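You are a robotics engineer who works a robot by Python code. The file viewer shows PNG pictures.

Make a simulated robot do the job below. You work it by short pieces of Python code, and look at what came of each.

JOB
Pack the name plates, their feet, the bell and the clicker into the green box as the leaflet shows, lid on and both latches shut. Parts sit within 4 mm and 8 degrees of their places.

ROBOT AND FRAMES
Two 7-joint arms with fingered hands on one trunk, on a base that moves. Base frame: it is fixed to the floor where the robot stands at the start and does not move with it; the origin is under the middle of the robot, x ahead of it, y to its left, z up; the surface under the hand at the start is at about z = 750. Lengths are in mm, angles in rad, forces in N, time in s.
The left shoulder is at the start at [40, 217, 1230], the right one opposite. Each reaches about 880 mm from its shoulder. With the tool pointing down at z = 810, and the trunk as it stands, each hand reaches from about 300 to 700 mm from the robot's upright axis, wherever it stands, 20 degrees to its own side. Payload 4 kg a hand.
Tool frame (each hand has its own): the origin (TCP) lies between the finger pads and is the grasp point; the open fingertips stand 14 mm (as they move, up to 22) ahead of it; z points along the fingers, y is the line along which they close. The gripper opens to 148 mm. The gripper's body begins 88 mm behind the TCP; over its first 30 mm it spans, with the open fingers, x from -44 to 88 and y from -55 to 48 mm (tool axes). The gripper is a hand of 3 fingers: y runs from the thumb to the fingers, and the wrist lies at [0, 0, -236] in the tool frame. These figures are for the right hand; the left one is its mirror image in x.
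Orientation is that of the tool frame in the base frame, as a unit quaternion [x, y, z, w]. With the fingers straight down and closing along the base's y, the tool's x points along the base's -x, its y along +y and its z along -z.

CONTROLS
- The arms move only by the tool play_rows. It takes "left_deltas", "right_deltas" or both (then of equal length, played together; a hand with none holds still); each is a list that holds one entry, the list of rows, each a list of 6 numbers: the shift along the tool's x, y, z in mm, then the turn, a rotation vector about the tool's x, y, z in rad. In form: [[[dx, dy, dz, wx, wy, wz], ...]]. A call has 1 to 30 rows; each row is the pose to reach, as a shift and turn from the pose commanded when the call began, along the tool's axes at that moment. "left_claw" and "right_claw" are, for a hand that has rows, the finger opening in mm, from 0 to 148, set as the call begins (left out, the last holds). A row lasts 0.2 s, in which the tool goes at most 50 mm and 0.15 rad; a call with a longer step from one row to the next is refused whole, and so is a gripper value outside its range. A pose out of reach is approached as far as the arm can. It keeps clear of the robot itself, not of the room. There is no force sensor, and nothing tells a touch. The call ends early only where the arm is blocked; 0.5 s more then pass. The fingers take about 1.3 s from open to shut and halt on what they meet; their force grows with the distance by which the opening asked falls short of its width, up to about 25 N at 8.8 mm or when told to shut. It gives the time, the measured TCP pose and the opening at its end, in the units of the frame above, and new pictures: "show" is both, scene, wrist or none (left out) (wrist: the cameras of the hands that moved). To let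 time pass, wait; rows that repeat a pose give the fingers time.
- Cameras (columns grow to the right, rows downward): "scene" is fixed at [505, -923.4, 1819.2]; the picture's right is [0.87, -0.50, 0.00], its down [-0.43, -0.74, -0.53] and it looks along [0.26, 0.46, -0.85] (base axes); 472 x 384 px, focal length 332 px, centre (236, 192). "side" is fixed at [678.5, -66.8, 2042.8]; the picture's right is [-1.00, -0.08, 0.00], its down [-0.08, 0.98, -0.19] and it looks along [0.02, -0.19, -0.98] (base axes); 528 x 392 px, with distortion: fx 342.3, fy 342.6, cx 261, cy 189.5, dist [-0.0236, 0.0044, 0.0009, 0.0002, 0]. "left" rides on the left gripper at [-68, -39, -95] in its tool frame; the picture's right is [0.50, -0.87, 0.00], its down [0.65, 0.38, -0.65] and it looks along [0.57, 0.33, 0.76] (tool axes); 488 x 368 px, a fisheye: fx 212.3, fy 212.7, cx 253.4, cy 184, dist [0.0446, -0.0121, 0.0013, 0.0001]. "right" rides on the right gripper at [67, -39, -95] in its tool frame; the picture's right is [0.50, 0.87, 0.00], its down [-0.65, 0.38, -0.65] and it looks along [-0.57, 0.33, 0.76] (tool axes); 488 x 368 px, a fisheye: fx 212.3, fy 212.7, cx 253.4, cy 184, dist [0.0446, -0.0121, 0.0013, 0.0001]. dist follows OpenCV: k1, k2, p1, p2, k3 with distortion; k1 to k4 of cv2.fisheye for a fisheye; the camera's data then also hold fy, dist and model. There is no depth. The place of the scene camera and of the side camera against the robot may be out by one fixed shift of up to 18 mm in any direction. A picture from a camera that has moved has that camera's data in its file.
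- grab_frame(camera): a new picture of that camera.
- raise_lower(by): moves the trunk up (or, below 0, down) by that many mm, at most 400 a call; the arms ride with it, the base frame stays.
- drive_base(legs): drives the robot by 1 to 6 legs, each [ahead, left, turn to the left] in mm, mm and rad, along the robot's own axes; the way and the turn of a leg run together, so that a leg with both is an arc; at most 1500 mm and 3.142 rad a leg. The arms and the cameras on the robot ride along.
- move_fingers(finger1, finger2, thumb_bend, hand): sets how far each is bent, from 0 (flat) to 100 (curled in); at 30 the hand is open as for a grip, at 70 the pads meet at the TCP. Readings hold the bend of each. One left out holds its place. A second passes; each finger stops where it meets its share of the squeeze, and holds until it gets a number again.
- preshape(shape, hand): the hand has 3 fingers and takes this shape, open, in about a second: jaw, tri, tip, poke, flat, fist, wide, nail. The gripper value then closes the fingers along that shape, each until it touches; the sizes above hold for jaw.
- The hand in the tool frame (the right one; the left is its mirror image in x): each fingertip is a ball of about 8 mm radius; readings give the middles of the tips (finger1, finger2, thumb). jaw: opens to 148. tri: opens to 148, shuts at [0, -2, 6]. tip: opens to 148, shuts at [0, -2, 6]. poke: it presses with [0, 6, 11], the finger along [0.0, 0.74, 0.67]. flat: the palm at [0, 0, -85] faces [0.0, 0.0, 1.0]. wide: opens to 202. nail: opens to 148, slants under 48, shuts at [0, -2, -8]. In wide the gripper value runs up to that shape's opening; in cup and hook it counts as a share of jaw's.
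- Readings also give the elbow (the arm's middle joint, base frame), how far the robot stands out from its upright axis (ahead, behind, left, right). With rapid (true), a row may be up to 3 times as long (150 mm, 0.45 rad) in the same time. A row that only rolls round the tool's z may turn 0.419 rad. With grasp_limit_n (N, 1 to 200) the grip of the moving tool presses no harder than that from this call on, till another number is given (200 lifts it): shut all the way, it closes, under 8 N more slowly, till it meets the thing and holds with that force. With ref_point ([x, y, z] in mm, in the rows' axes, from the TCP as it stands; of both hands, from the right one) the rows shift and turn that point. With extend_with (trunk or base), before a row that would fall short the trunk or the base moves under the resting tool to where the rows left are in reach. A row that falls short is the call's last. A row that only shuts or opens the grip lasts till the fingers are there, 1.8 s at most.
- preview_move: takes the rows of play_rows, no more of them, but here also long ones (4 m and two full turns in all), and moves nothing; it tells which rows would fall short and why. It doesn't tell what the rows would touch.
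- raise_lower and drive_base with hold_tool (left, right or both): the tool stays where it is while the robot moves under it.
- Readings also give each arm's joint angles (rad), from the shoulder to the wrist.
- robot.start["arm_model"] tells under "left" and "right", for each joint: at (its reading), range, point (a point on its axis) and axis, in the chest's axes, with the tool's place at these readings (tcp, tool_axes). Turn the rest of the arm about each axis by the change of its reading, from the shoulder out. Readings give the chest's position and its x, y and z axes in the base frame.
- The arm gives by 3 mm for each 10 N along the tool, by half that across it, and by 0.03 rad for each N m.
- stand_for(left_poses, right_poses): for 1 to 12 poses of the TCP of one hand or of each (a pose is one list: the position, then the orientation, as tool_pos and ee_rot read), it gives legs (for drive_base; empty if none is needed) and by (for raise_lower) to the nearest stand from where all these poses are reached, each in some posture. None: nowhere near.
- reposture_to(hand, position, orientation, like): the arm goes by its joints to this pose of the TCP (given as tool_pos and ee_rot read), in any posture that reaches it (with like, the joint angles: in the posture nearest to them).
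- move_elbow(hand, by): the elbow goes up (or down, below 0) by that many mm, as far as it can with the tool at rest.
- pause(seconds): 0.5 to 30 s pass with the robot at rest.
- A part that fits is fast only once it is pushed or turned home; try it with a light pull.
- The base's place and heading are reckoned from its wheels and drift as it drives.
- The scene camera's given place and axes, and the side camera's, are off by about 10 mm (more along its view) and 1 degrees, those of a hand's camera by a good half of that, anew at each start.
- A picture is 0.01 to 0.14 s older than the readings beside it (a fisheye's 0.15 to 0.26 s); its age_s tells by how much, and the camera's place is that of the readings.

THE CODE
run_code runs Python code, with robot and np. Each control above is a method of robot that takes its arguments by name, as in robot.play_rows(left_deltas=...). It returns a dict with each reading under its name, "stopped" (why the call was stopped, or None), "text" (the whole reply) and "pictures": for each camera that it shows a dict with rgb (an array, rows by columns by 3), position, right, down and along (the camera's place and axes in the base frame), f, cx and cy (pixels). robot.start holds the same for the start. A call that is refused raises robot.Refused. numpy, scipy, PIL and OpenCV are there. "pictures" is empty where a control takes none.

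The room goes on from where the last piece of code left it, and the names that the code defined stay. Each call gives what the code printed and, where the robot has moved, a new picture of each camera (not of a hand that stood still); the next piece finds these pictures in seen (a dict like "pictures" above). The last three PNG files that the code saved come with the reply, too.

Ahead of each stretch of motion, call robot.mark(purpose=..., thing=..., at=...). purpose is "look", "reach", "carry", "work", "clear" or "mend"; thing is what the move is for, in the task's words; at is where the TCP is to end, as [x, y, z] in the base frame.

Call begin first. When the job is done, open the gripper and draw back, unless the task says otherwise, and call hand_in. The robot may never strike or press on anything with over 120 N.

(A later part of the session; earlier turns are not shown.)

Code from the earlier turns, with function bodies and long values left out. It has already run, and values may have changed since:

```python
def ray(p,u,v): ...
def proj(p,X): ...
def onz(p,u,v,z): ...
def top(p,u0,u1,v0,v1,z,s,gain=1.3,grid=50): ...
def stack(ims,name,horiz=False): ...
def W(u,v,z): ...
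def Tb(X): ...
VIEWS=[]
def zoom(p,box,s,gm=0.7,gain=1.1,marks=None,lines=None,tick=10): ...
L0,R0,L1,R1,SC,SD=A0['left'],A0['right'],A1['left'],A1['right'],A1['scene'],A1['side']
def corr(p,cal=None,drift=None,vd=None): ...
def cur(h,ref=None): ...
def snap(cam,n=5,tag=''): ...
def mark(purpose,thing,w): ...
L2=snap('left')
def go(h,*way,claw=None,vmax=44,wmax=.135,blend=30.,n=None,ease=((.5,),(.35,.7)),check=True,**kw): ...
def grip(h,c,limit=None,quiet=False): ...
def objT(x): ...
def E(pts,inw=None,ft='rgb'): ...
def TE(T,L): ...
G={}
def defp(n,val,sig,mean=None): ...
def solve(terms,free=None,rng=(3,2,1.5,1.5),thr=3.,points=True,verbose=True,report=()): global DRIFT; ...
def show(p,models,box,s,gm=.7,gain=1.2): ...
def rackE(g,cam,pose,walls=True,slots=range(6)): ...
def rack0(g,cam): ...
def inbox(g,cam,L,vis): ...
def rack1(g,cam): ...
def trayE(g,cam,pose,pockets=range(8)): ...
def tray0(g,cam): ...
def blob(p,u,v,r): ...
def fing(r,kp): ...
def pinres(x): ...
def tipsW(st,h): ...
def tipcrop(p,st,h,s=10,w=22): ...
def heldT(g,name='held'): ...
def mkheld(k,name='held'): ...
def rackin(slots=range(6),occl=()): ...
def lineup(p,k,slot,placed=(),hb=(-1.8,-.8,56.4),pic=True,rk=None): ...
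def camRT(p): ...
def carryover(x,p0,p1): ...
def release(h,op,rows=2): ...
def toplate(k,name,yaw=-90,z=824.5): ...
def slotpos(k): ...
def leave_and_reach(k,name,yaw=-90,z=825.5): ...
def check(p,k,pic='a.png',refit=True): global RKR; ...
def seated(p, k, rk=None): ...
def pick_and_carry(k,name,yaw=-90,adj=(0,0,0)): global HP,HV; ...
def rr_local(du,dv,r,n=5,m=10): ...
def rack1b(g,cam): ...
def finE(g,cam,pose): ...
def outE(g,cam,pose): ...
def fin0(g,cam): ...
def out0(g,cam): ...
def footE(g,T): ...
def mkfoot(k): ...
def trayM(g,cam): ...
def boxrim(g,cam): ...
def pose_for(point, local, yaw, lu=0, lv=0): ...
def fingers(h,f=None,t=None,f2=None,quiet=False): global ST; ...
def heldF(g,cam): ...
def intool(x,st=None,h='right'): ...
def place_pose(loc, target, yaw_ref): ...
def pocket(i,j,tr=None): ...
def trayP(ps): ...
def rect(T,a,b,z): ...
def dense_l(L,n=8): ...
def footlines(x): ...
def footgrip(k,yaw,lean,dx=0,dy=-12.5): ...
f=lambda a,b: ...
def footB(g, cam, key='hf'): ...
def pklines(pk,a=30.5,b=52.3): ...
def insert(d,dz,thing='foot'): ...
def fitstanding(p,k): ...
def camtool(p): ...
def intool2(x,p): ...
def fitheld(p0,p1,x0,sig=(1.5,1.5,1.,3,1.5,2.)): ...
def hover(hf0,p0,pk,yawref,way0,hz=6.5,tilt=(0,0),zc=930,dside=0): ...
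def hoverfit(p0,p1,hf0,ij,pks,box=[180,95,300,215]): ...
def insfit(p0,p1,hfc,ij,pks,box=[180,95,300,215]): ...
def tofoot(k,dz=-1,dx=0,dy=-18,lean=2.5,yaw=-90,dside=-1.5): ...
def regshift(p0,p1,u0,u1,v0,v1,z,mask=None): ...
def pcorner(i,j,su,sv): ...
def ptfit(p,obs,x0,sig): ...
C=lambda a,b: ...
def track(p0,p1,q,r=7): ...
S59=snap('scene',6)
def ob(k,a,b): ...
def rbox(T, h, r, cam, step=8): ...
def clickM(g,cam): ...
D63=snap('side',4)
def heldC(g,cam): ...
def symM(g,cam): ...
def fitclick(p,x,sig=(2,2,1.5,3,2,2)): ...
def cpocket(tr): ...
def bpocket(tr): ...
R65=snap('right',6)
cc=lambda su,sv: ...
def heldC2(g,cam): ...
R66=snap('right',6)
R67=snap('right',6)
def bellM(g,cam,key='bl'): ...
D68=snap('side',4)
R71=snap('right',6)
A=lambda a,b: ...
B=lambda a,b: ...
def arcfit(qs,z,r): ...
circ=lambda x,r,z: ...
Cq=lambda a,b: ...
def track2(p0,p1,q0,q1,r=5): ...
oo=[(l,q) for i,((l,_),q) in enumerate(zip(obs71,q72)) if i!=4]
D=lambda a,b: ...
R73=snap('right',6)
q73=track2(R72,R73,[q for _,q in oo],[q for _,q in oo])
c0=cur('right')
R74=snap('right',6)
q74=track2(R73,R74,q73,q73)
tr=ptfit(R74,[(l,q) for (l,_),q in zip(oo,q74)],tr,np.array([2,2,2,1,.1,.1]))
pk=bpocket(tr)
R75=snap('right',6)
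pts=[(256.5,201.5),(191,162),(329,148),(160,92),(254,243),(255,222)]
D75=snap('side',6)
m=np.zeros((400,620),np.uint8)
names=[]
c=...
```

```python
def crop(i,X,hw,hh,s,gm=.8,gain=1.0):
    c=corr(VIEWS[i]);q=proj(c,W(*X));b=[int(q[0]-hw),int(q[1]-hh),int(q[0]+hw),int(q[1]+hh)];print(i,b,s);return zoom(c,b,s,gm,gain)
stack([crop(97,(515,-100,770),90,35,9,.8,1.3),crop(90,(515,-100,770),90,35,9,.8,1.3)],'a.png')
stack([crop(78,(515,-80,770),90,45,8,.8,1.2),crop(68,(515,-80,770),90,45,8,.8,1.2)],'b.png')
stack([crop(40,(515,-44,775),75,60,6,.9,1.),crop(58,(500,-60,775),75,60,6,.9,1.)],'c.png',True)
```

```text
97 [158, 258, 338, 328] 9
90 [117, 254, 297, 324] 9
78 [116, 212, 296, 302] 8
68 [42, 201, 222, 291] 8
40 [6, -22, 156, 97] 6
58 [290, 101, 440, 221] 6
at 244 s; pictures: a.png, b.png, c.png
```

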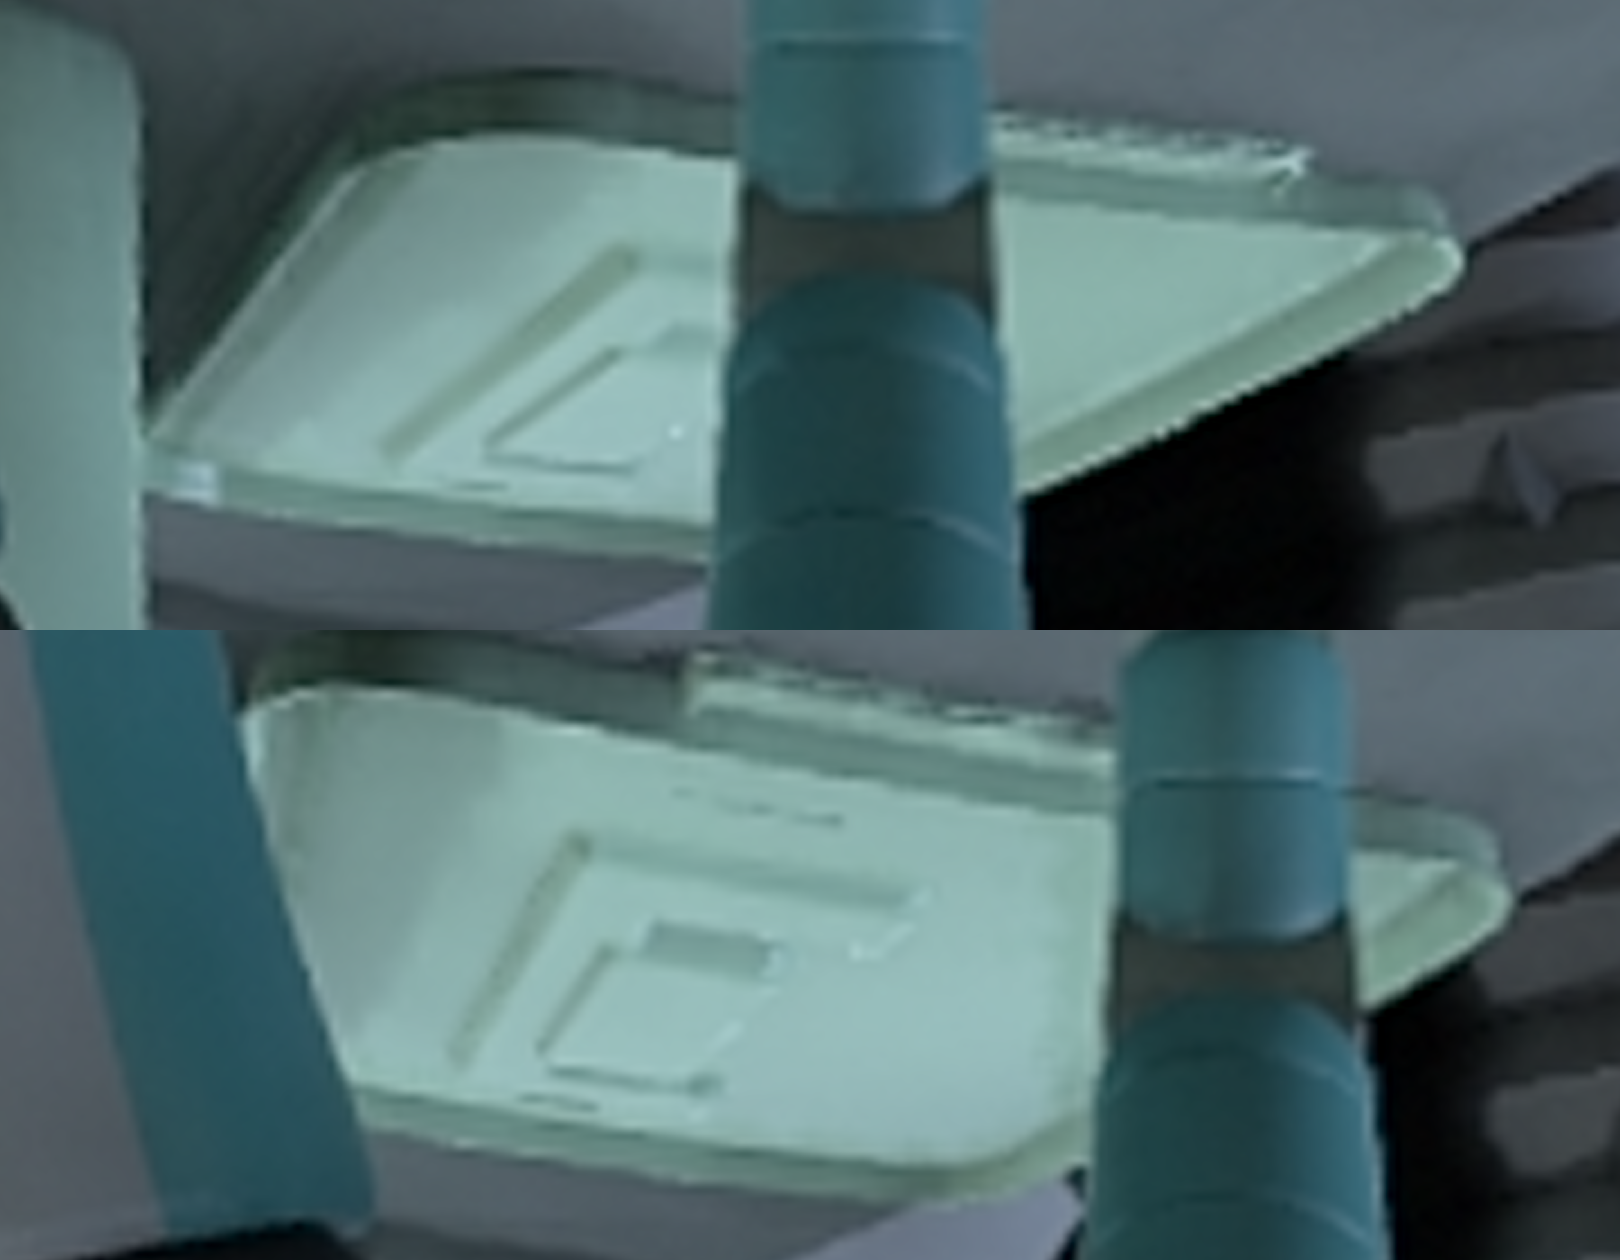

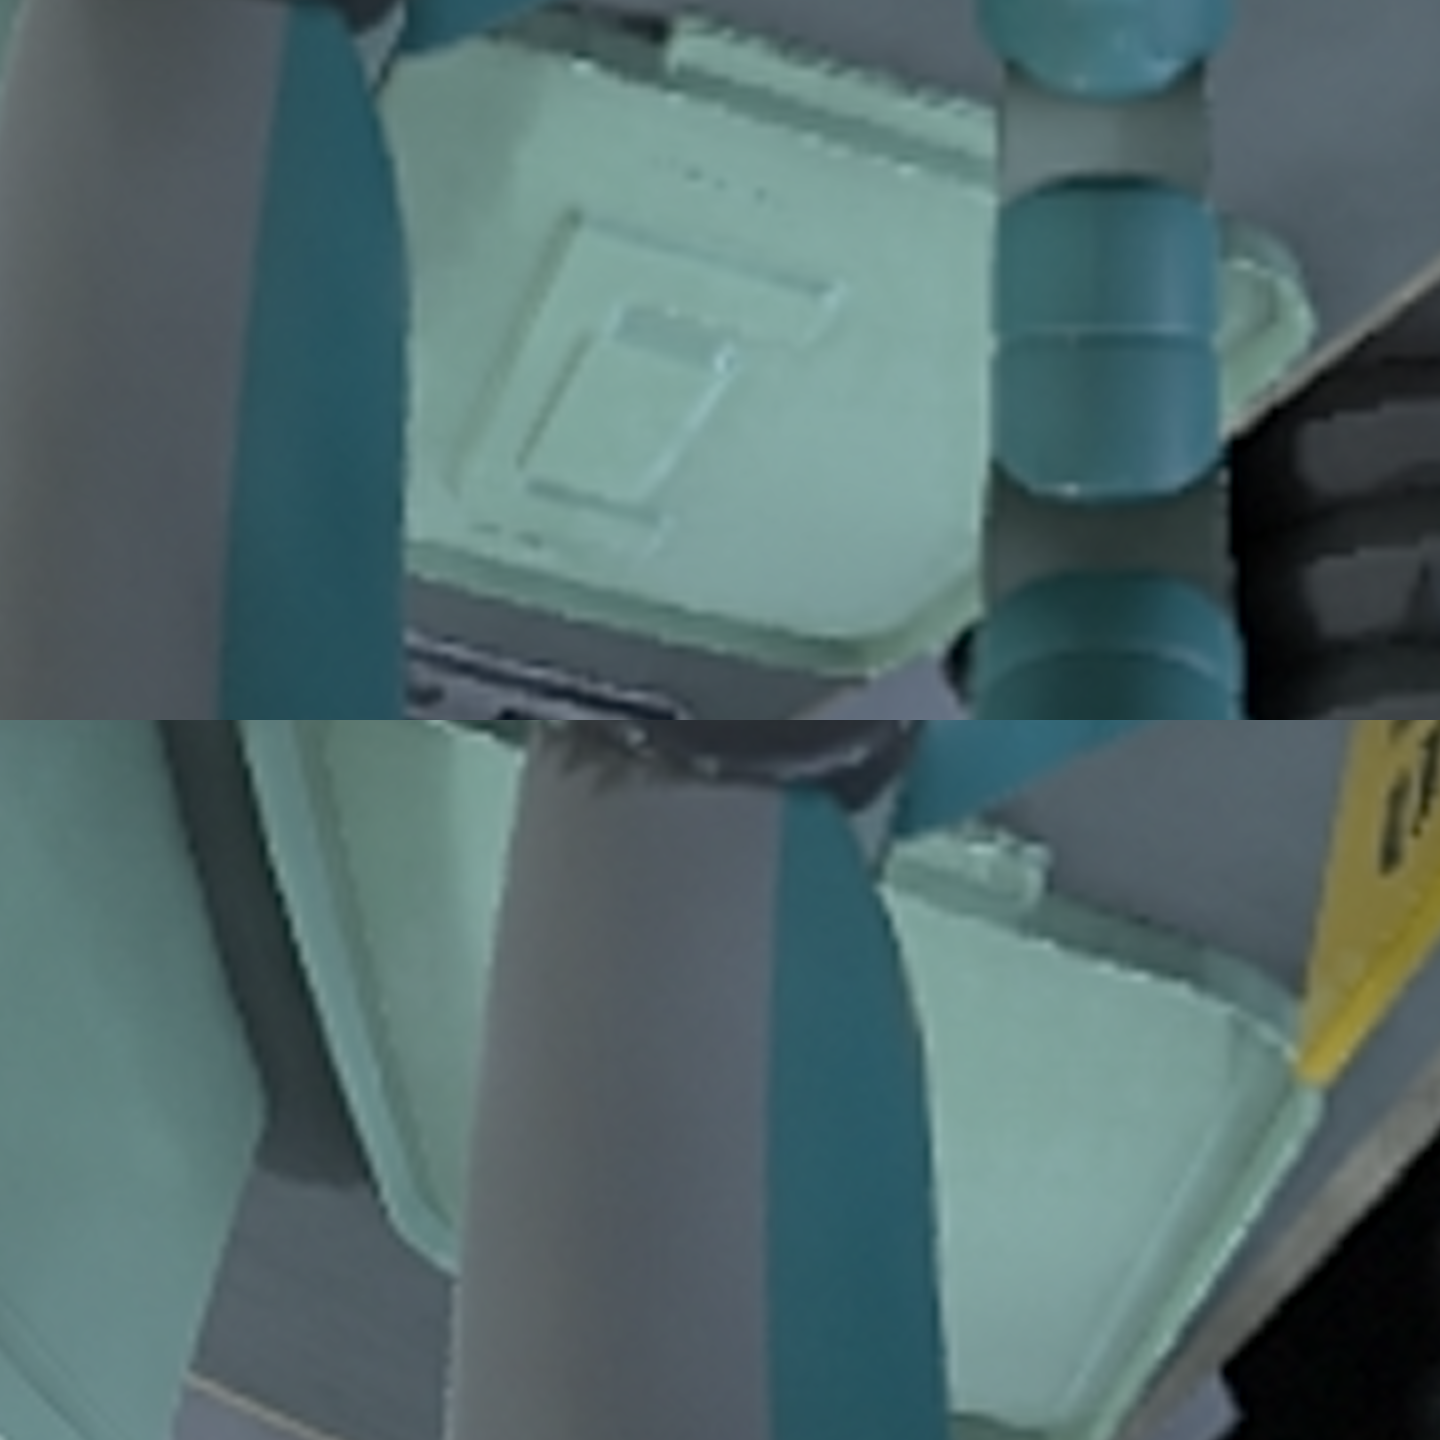

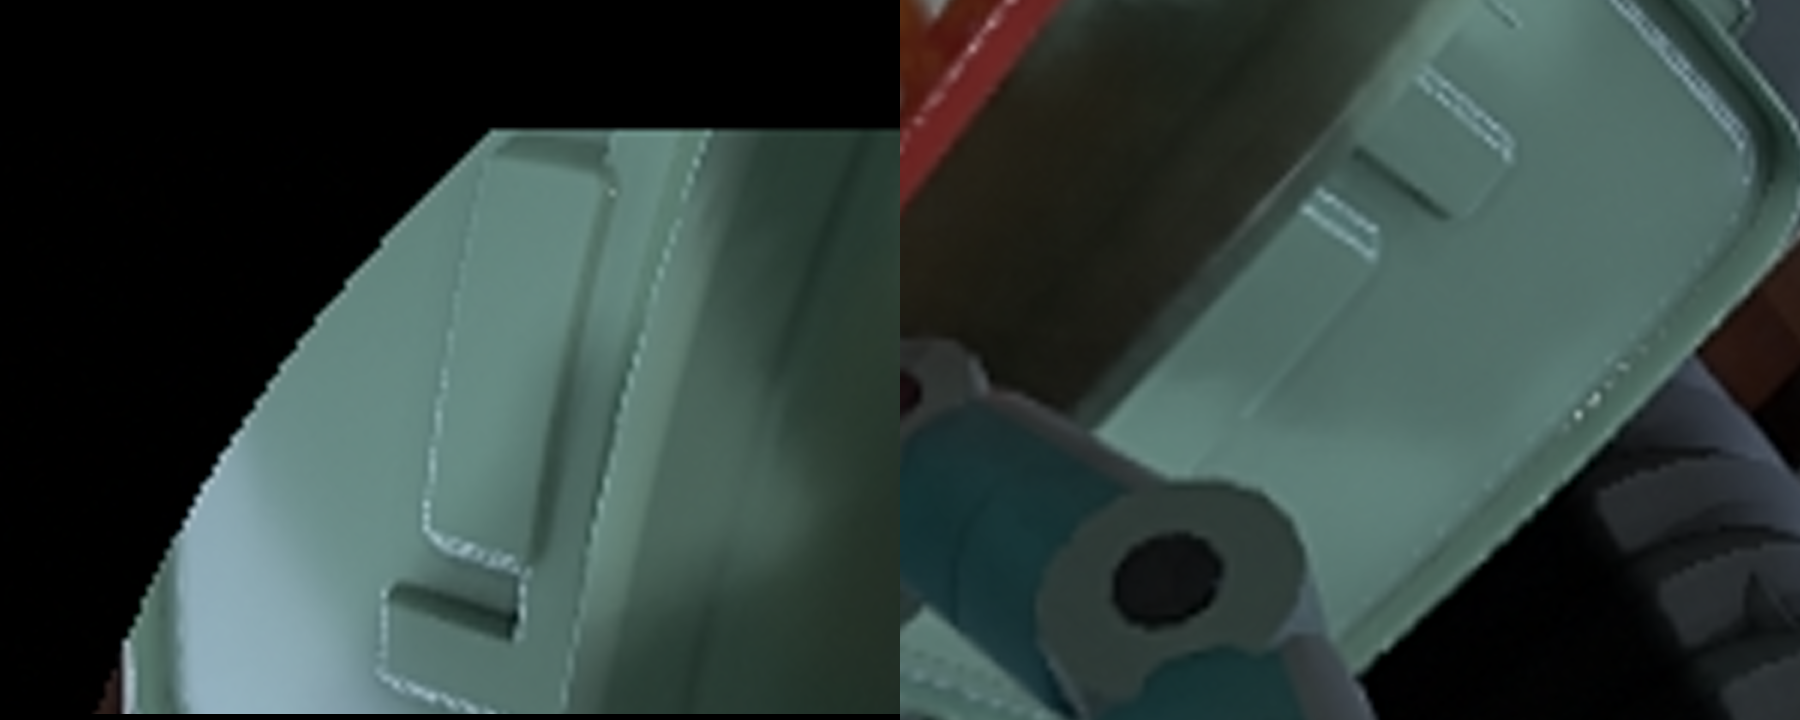

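```python
c0=cur('right');w=np.array([530,-41,822,-87.4,0,0]);mark('reach','lid',w)
go('right',c0+[0,0,25,0,0,0],[c0[0]-4,c0[1]+2,925,*c0[3:]],[550,-48,925,*w[3:]],[w[0],w[1],880,*w[3:]],w,blend=25,ease=((.3,.7),(.3,.65)))
R76=snap('right',8)
zoom(corr(R76),[0,0,488,368],3,.9,1.1).save('a.png')
D76=snap('side',6);S76=snap('scene',6)
stack([top(corr(p),600,830,-200,110,856,3,1.2,grid=50) for p in (D68,D76)],'b.png',True)
zoom(corr(S76),[130,120,220,210],9).save('c.png')
```

```text
right at [531.3 -39.7 821.9 -87.6   0.1  -0.1] cmd-err [ 1.3  1.3 -0.1 -0.2  0.1 -0.1] open 49.9 bend [57.0, 57.0, 56.0] 
   tips [[28.3, 16.1, 6.0], [-27.5, 15.9, 5.8], [0.7, -32.7, 6.3]] q [ 1.77  0.43 -1.93  2.13  2.   -1.48  2.05] elbow [ 521. -305. 1150.]
t 246.5 stopped None chest z 1091.6
at 247 s; pictures: scene, right, side, a.png, b.png, c.png
```

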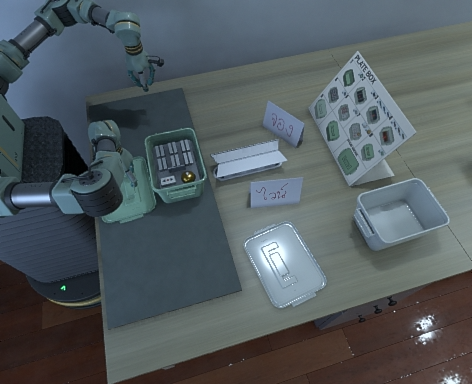

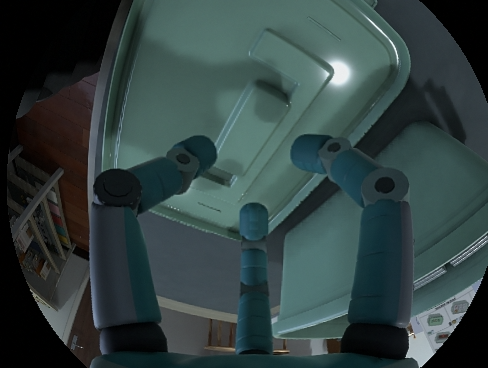

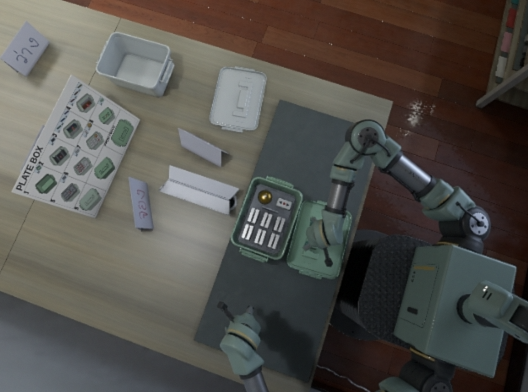

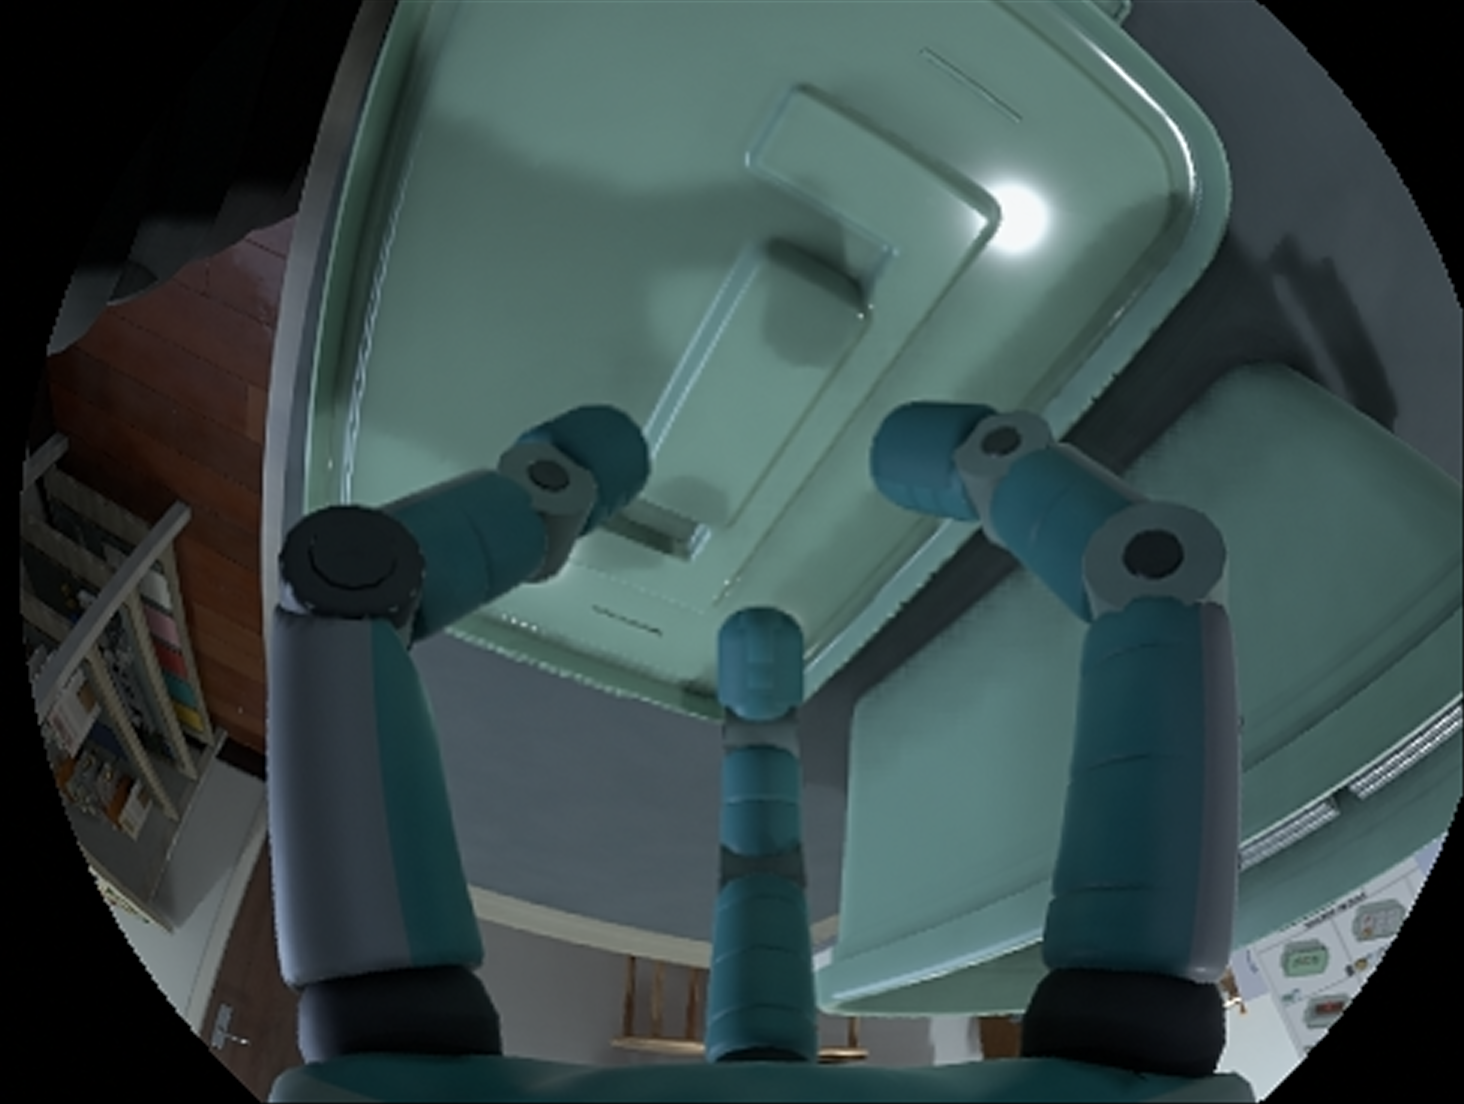

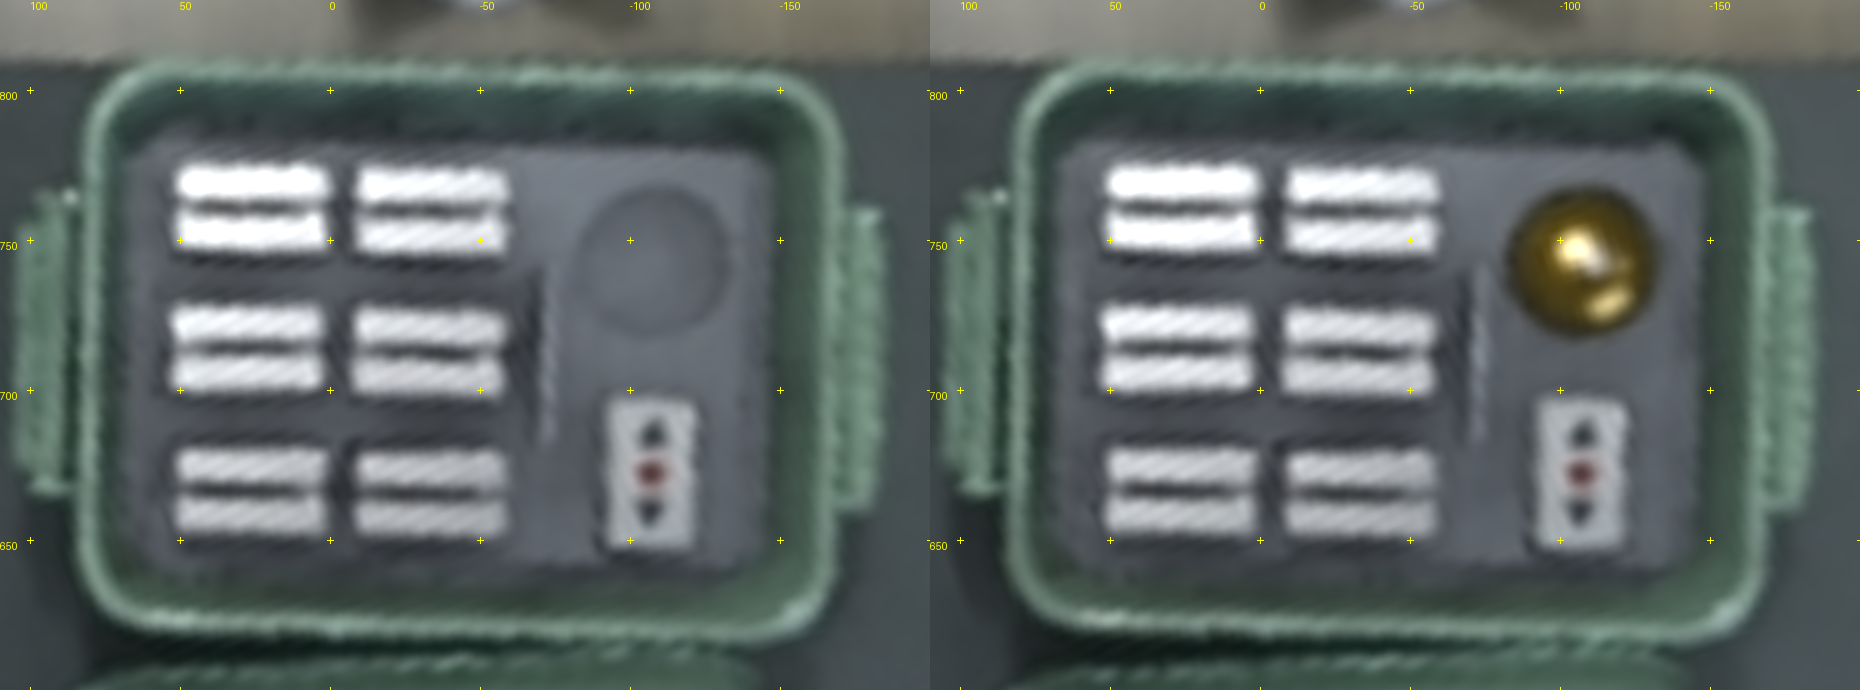

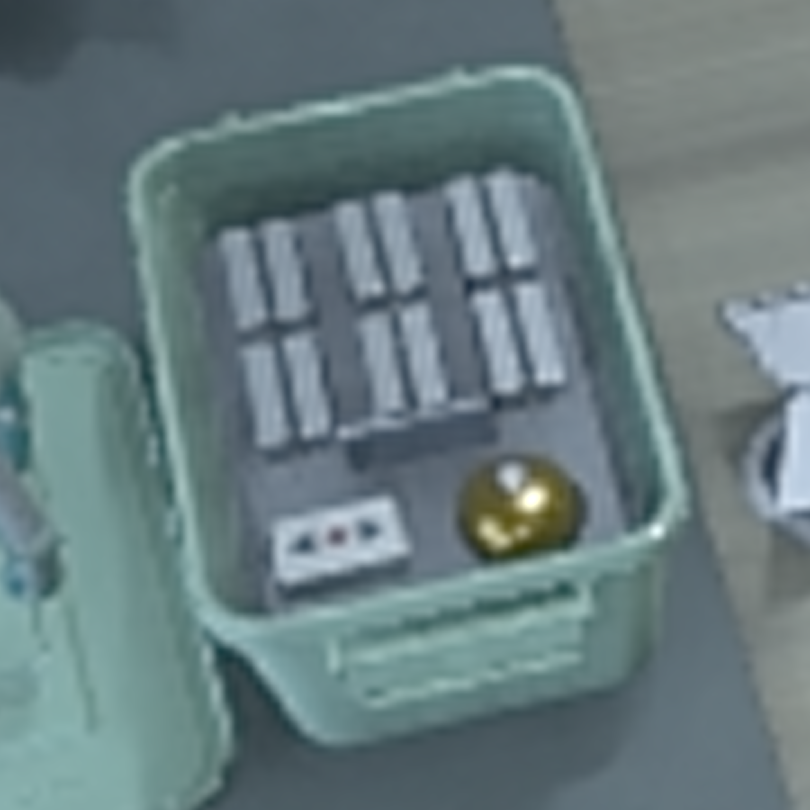

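```python
def circM(key,rk,zk,ft,sgn,n=48,sel=None):
    def m(g,cam):
        T=objT(g[key[0]]);t=np.linspace(0,2*np.pi,n,endpoint=False);d=np.stack([np.cos(t),np.sin(t),0*t],1);cen=key[1](g)
        P=cen+d*rk(g)+[0,0,zk(g)];o=np.array(cam['position']);c0_=T(np.zeros(3));ol=(o-c0_)@(T(np.eye(3))-c0_).T
        return TE(T,[E(P,d*sgn,ft)]),(np.ones(n,bool) if sel is None else sel(ol,P,d))
    return m
defp('pd',[7.,26.],[3,.5])
cenB=lambda g:np.array([g['tdim'][6],g['tdim'][5],g['tdim'][10]])
rimM=circM(('tr',cenB),lambda g:g['pd'][1],lambda g:0,'dark',-1)
botM=circM(('tr',cenB),lambda g:g['pd'][1],lambda g:-g['pd'][0],'lum',-1,sel=lambda ol,P,d:((ol-P)*d).sum(1)<-30)
for p,t0 in((R65,[715.7,-44.2,833,.3,0,0]),(R66,[715.5,-42.3,831.5,.3,0,0]),(R67,[713.3,-46.9,833.8,.2,0,0])):
    defp('tr',t0,[2,2,.5,.1,.1,.1]);solve([(p,rimM,['tr','pd']),(p,botM,['tr','pd'])],free=['tr','pd'],points=False,rng=(2.5,1.5,1.2),thr=4)
show(R67,[rimM,botM],[235,0,365,115],7,.6,1.5).save('a.png')
stack([zoom(corr(p),[205,115,305,220],6,.5,2.2) for p in(R71,R73,R75)],'b.png',True)
```

```text
res 136/m:48:0.16 136/m:18:0.13
tr [715.87 -44.37 833.01   0.3   -0.01  -0.03] +- [0.12 0.12 0.49 0.1  0.1  0.1 ]
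pd [ 6.36 26.02] +- [0.2  0.12]
res 137/m:38:0.13 137/m:17:0.14
tr [715.45 -42.33 831.5    0.3   -0.01  -0.01] +- [0.13 0.12 0.49 0.1  0.1  0.1 ]
pd [ 6.48 25.98] +- [0.19 0.12]
res 138/m:48:0.17 138/m:19:0.14
tr [713.27 -46.96 833.79   0.2   -0.01  -0.04] +- [0.12 0.14 0.49 0.1  0.1  0.1 ]
pd [ 6.43 25.97] +- [0.17 0.12]
at 247 s; pictures: a.png, b.png
```

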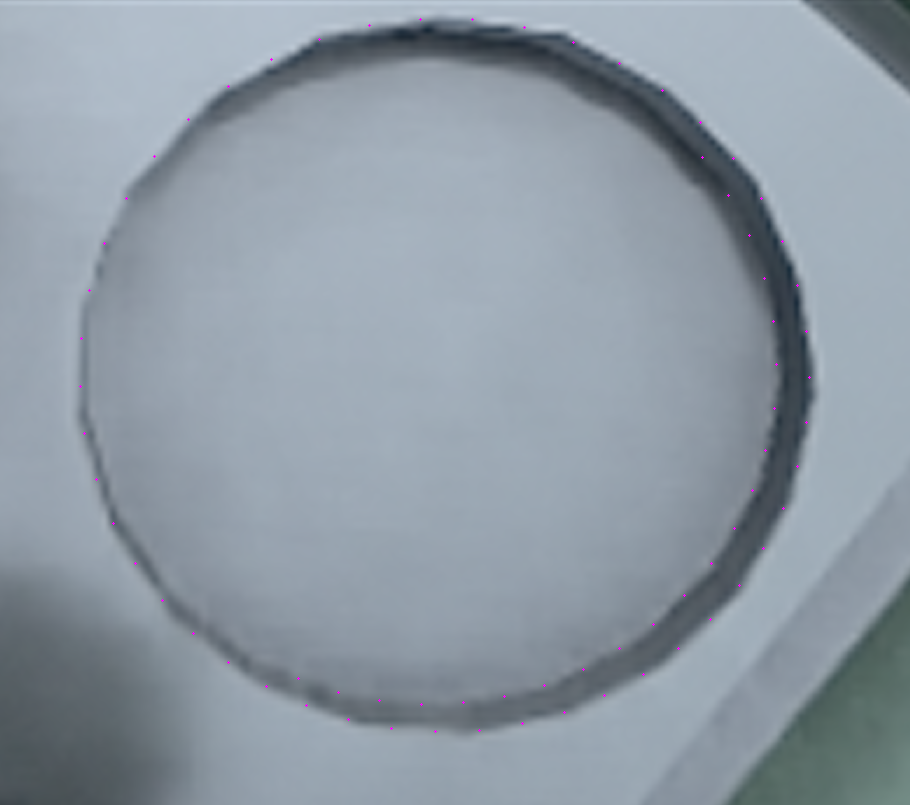

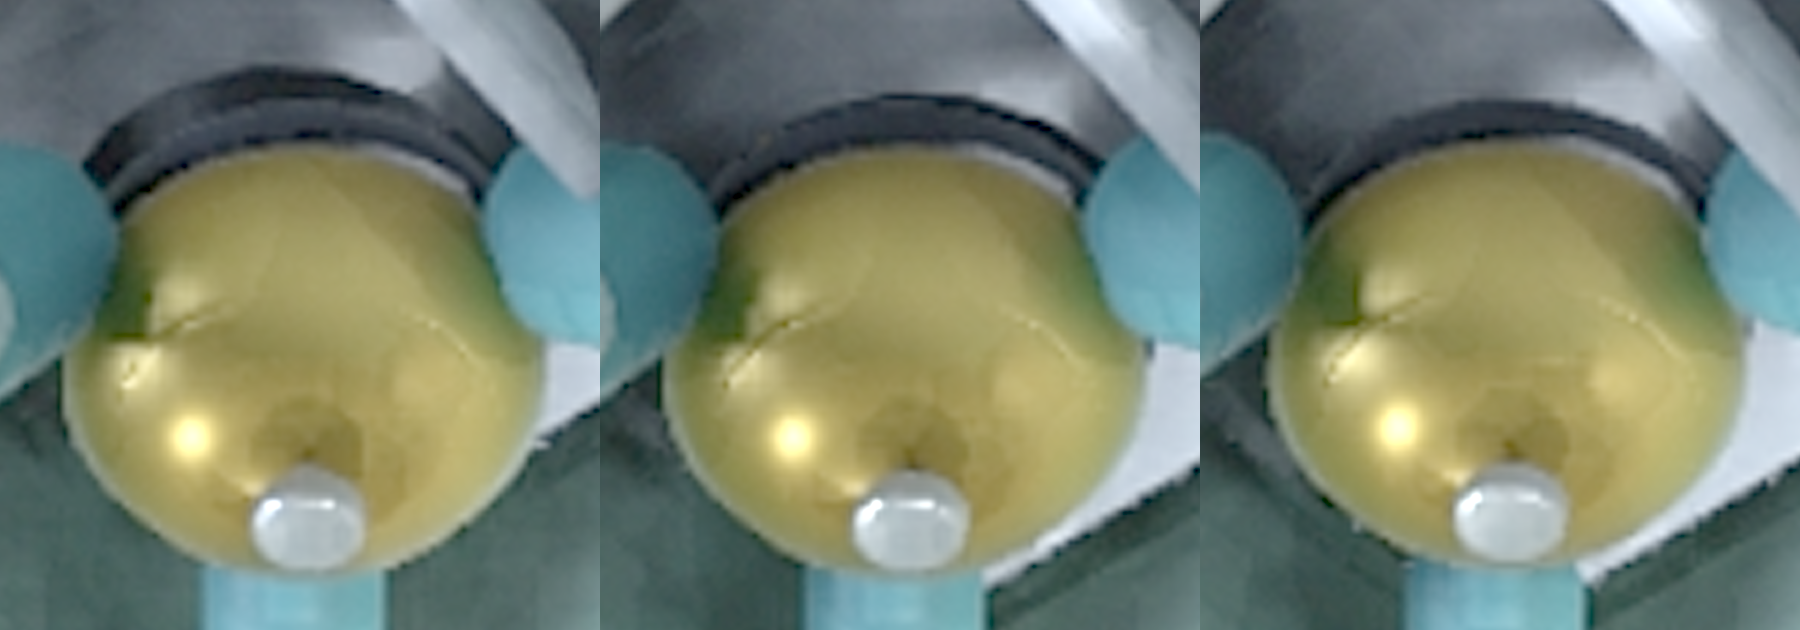

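```python
c=corr(R76);print(Tb(c['position']))
zoom(c,[205,15,345,160],8,1.0,1.6).save('a.png')
zoom(c,[170,130,290,230],9,1.0,1.6).save('b.png')
stack([crop(126,(525,-20,775),45,60,7,1,1.1),crop(118,(525,-30,775),45,55,7,1,1.1),crop(94,(525,-60,775),45,55,7,1,1.1)],'c.png',True)
```

```text
[488.27380027  27.76424287 916.03112504]
126 [31, 17, 121, 137] 7
118 [36, -16, 126, 93] 7
94 [347, 58, 437, 168] 7
at 247 s; pictures: a.png, b.png, c.png
```

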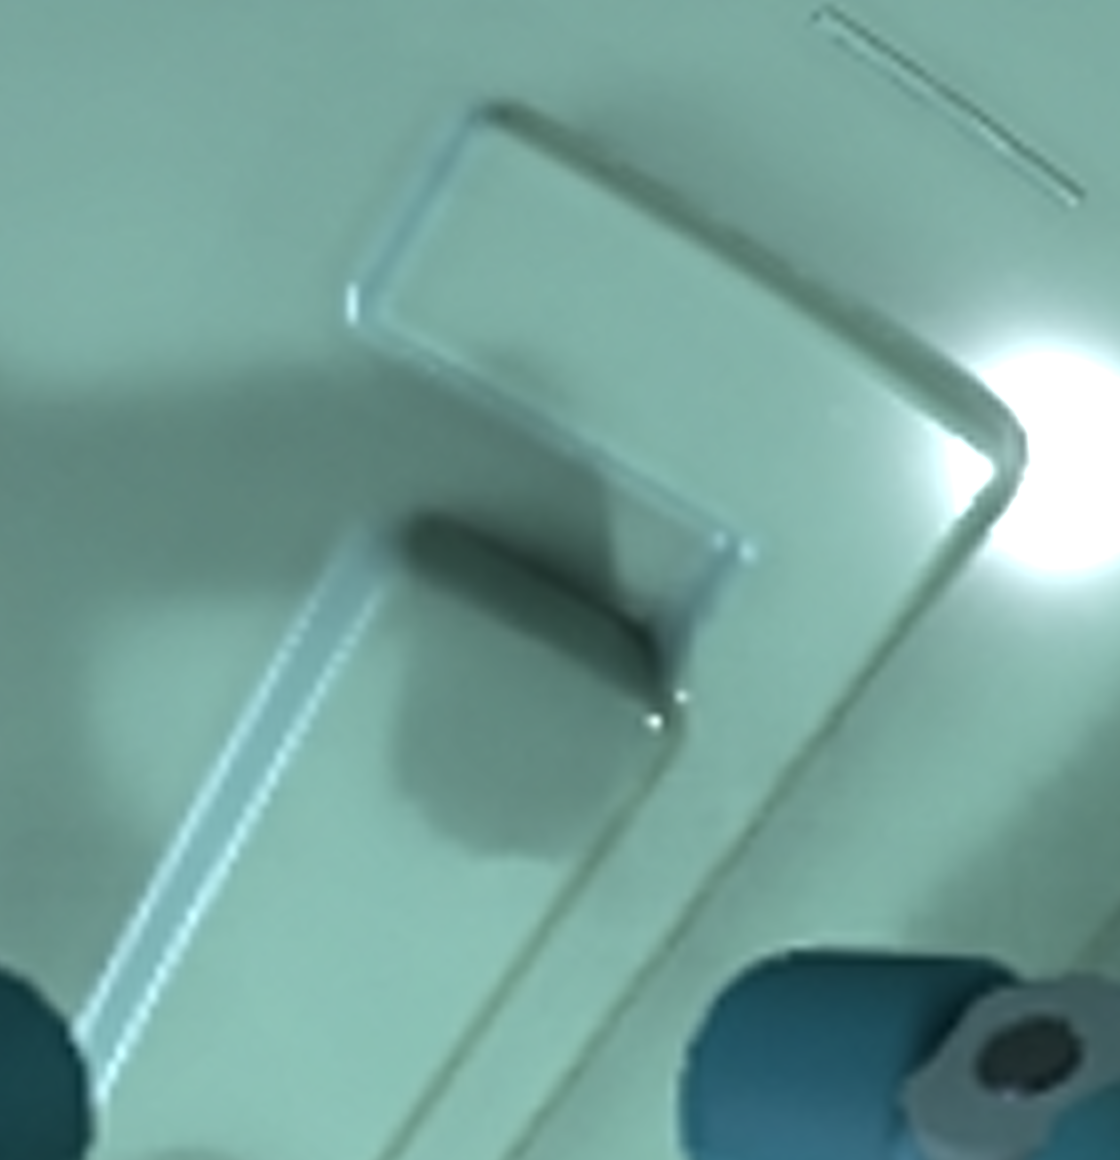

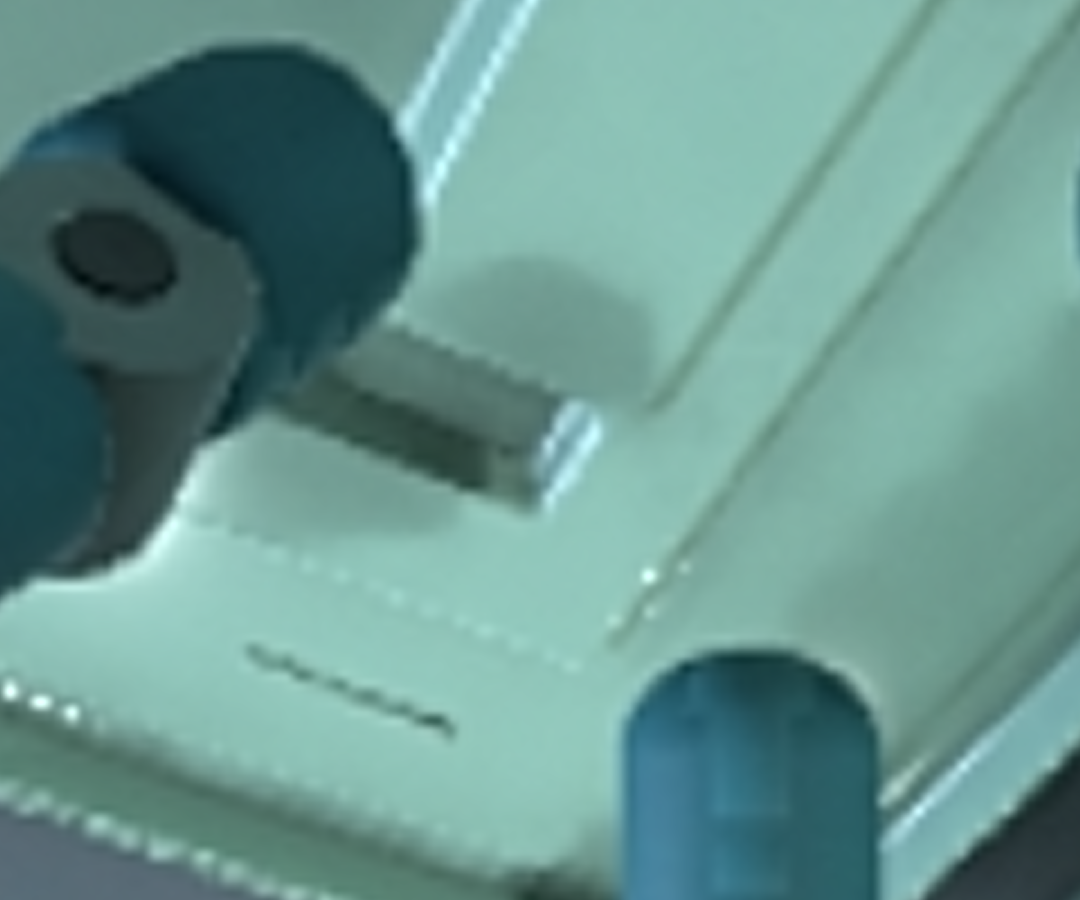

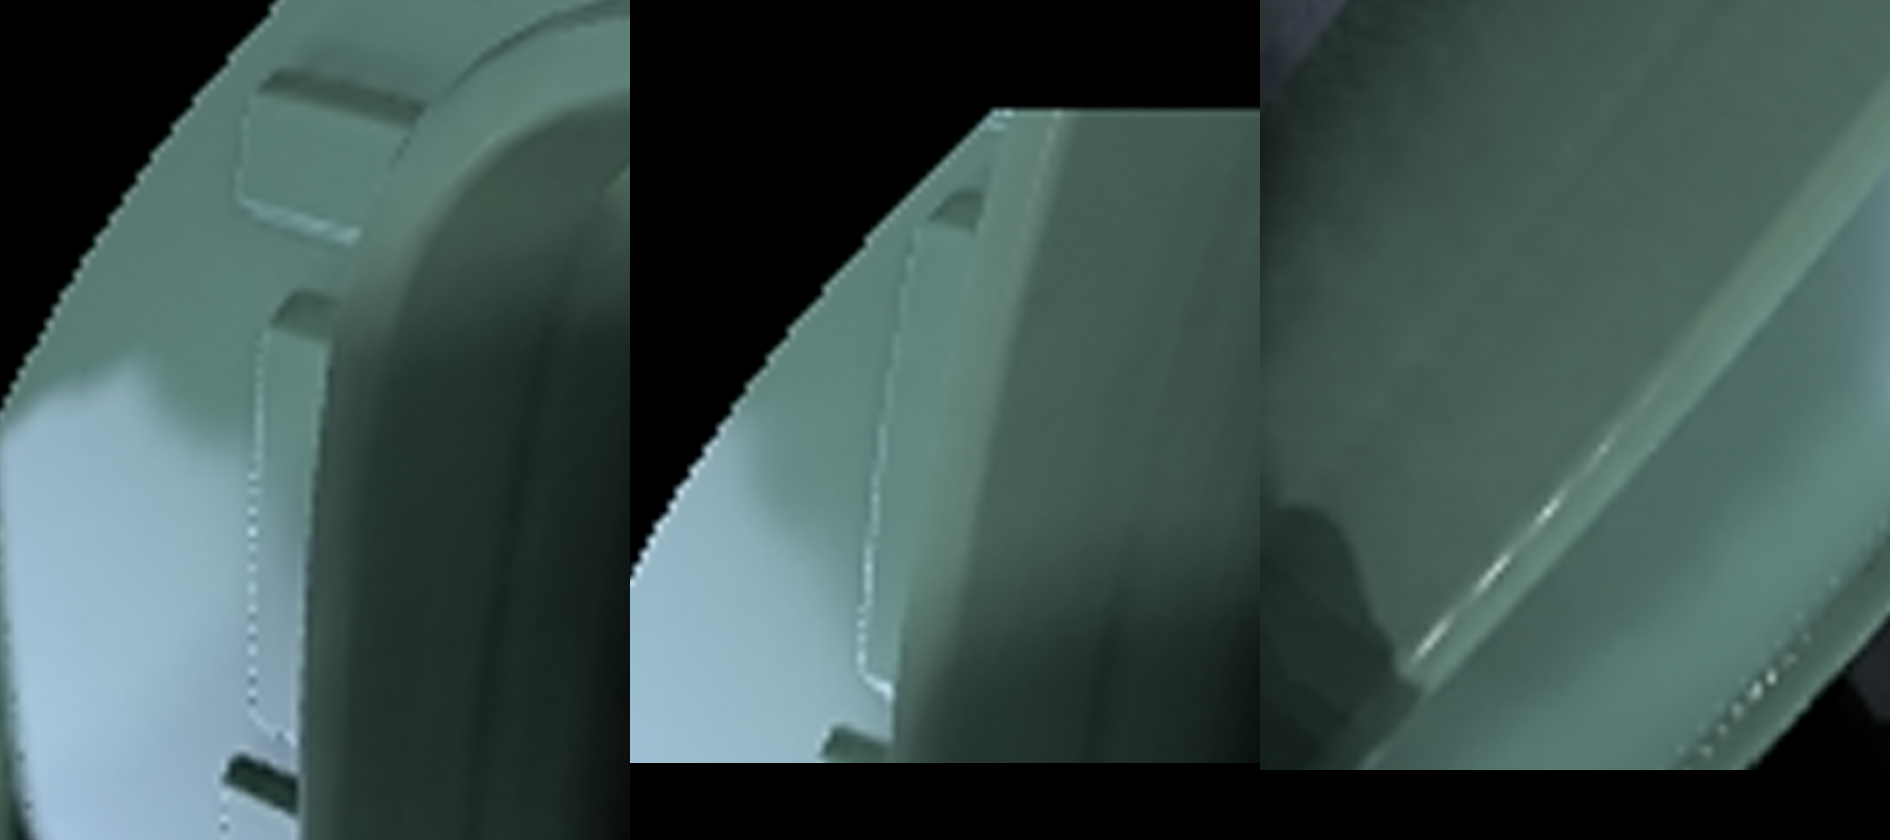

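```python
def linetri(p0,q0,p1,l1):
    c0_,c1=corr(p0),corr(p1);n=np.cross(ray(c1,*l1[0]),ray(c1,*l1[1]));o1=np.array(c1['position']);o0=np.array(c0_['position']);out=[]
    for q in q0:
        d=ray(c0_,*q);out.append(Tb(o0+d*((o1-o0)@n)/(d@n)).round(1).tolist())
    return out
a76=lambda a,b:(205+a/8,15+b/8);b76=lambda a,b:(170+a/9,130+b/9);v90=lambda a,b:(117+a/9,254+(b-630)/9);v126=lambda a,b:(31+a/7,17+b/7);v40=lambda a,b:(6+a/6,-22+b/6);v78=lambda a,b:(116+a/8,212+b/8)
V90,V126,V40,V78=[VIEWS[i] for i in(90,126,40,78)]
print('groove R',linetri(R76,[b76(250,650),b76(455,733)],V90,[v90(680,792),v90(845,822)]),linetri(R76,[b76(250,650),b76(455,733)],V78,[v78(660,165),v78(775,197)]))
print('handle R top',linetri(R76,[b76(190,515),b76(580,668)],V90,[v90(580,860),v90(900,912)]),linetri(R76,[b76(190,515),b76(580,668)],V78,[v78(580,228),v78(830,298)]))
print('block R top',linetri(R76,[b76(395,320),b76(560,400)],V90,[v90(640,950),v90(765,977)]),linetri(R76,[b76(395,320),b76(560,400)],V78,[v78(612,333),v78(715,368)]))
print('block near top',linetri(R76,[a76(385,590),a76(105,1090)],V126,[v126(262,350),v126(251,700)]),linetri(R76,[a76(385,590),a76(105,1090)],V40,[v40(478,220),v40(427,520)]))
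print('block far top',linetri(R76,[a76(665,760),b76(655,405)],V40,[v40(598,200),v40(535,520)]))
print('groove L',linetri(R76,[a76(822,12),a76(1080,200)],V126,[(60+100/4,45/4),(60+172/4,60/4)]))
c=corr(R76)
for z in (766,768,770,772,774,776):
    f=lambda q:Tb(onz(c,*q,z))[:2].round(1).tolist()
    print(z,'blk near bot',f(a76(335,560)),f(a76(85,1020)),'near top',f(a76(385,590)),f(a76(105,1090)),'far top',f(a76(665,760)),f(b76(655,405)),'bar far',f(a76(950,550)),f(b76(615,640)),'Lface',f(a76(520,550)),f(a76(520,628)))
stack([zoom(corr(V90),[150,265,235,315],18,1,1.5),zoom(corr(VIEWS[97]),[190,275,245,320],18,1,1.5)],'a.png')
```

```text
groove R [[523.3, -138.5, 763.8], [550.2, -137.9, 764.1]] [[523.1, -137.5, 764.7], [549.6, -136.2, 765.6]]
handle R top [[508.8, -117.6, 768.3], [555.4, -115.1, 768.7]] [[508.6, -116.6, 769.3], [554.9, -114.0, 769.8]]
block R top [[516.5, -80.9, 770.2], [534.8, -81.5, 769.8]] [[516.3, -80.1, 771.3], [534.4, -80.6, 771.0]]
block near top [[509.4, -6.2, 775.4], [512.2, -62.4, 775.8]] [[510.0, -7.2, 771.1], [512.9, -65.0, 771.7]]
block far top [[538.6, -6.2, 773.7], [542.0, -75.0, 772.6]]
groove L [[511.1, 52.6, 774.2], [536.5, 54.0, 774.1]]
766 blk near bot [505.6, -8.4] [508.3, -62.1] near top [510.8, -8.4] [513.9, -68.7] far top [541.3, -8.0] [544.5, -79.8] bar far [550.3, 23.6] [557.8, -111.5] Lface [518.7, 1.1] [522.8, -4.9]
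768 blk near bot [505.4, -7.9] [508.1, -60.9] near top [510.5, -8.0] [513.6, -67.4] far top [540.6, -7.6] [543.8, -78.3] bar far [549.5, 23.6] [556.9, -109.7] Lface [518.3, 1.4] [522.3, -4.5]
770 blk near bot [505.1, -7.4] [507.8, -59.7] near top [510.2, -7.5] [513.2, -66.1] far top [539.9, -7.1] [543.0, -76.9] bar far [548.6, 23.7] [555.9, -107.8] Lface [517.9, 1.8] [521.9, -4.1]
772 blk near bot [504.9, -7.0] [507.5, -58.5] near top [509.9, -7.0] [512.9, -64.8] far top [539.2, -6.6] [542.3, -75.5] bar far [547.8, 23.7] [555.0, -106.0] Lface [517.5, 2.1] [521.4, -3.6]
774 blk near bot [504.7, -6.5] [507.3, -57.3] near top [509.6, -6.5] [512.6, -63.5] far top [538.5, -6.1] [541.5, -74.0] bar far [547.0, 23.8] [554.1, -104.1] Lface [517.1, 2.5] [520.9, -3.2]
776 blk near bot [504.4, -6.0] [507.0, -56.2] near top [509.3, -6.0] [512.2, -62.3] far top [537.8, -5.7] [540.8, -72.6] bar far [546.2, 23.8] [553.2, -102.3] Lface [516.7, 2.9] [520.5, -2.8]
at 247 s; pictures: a.png
```

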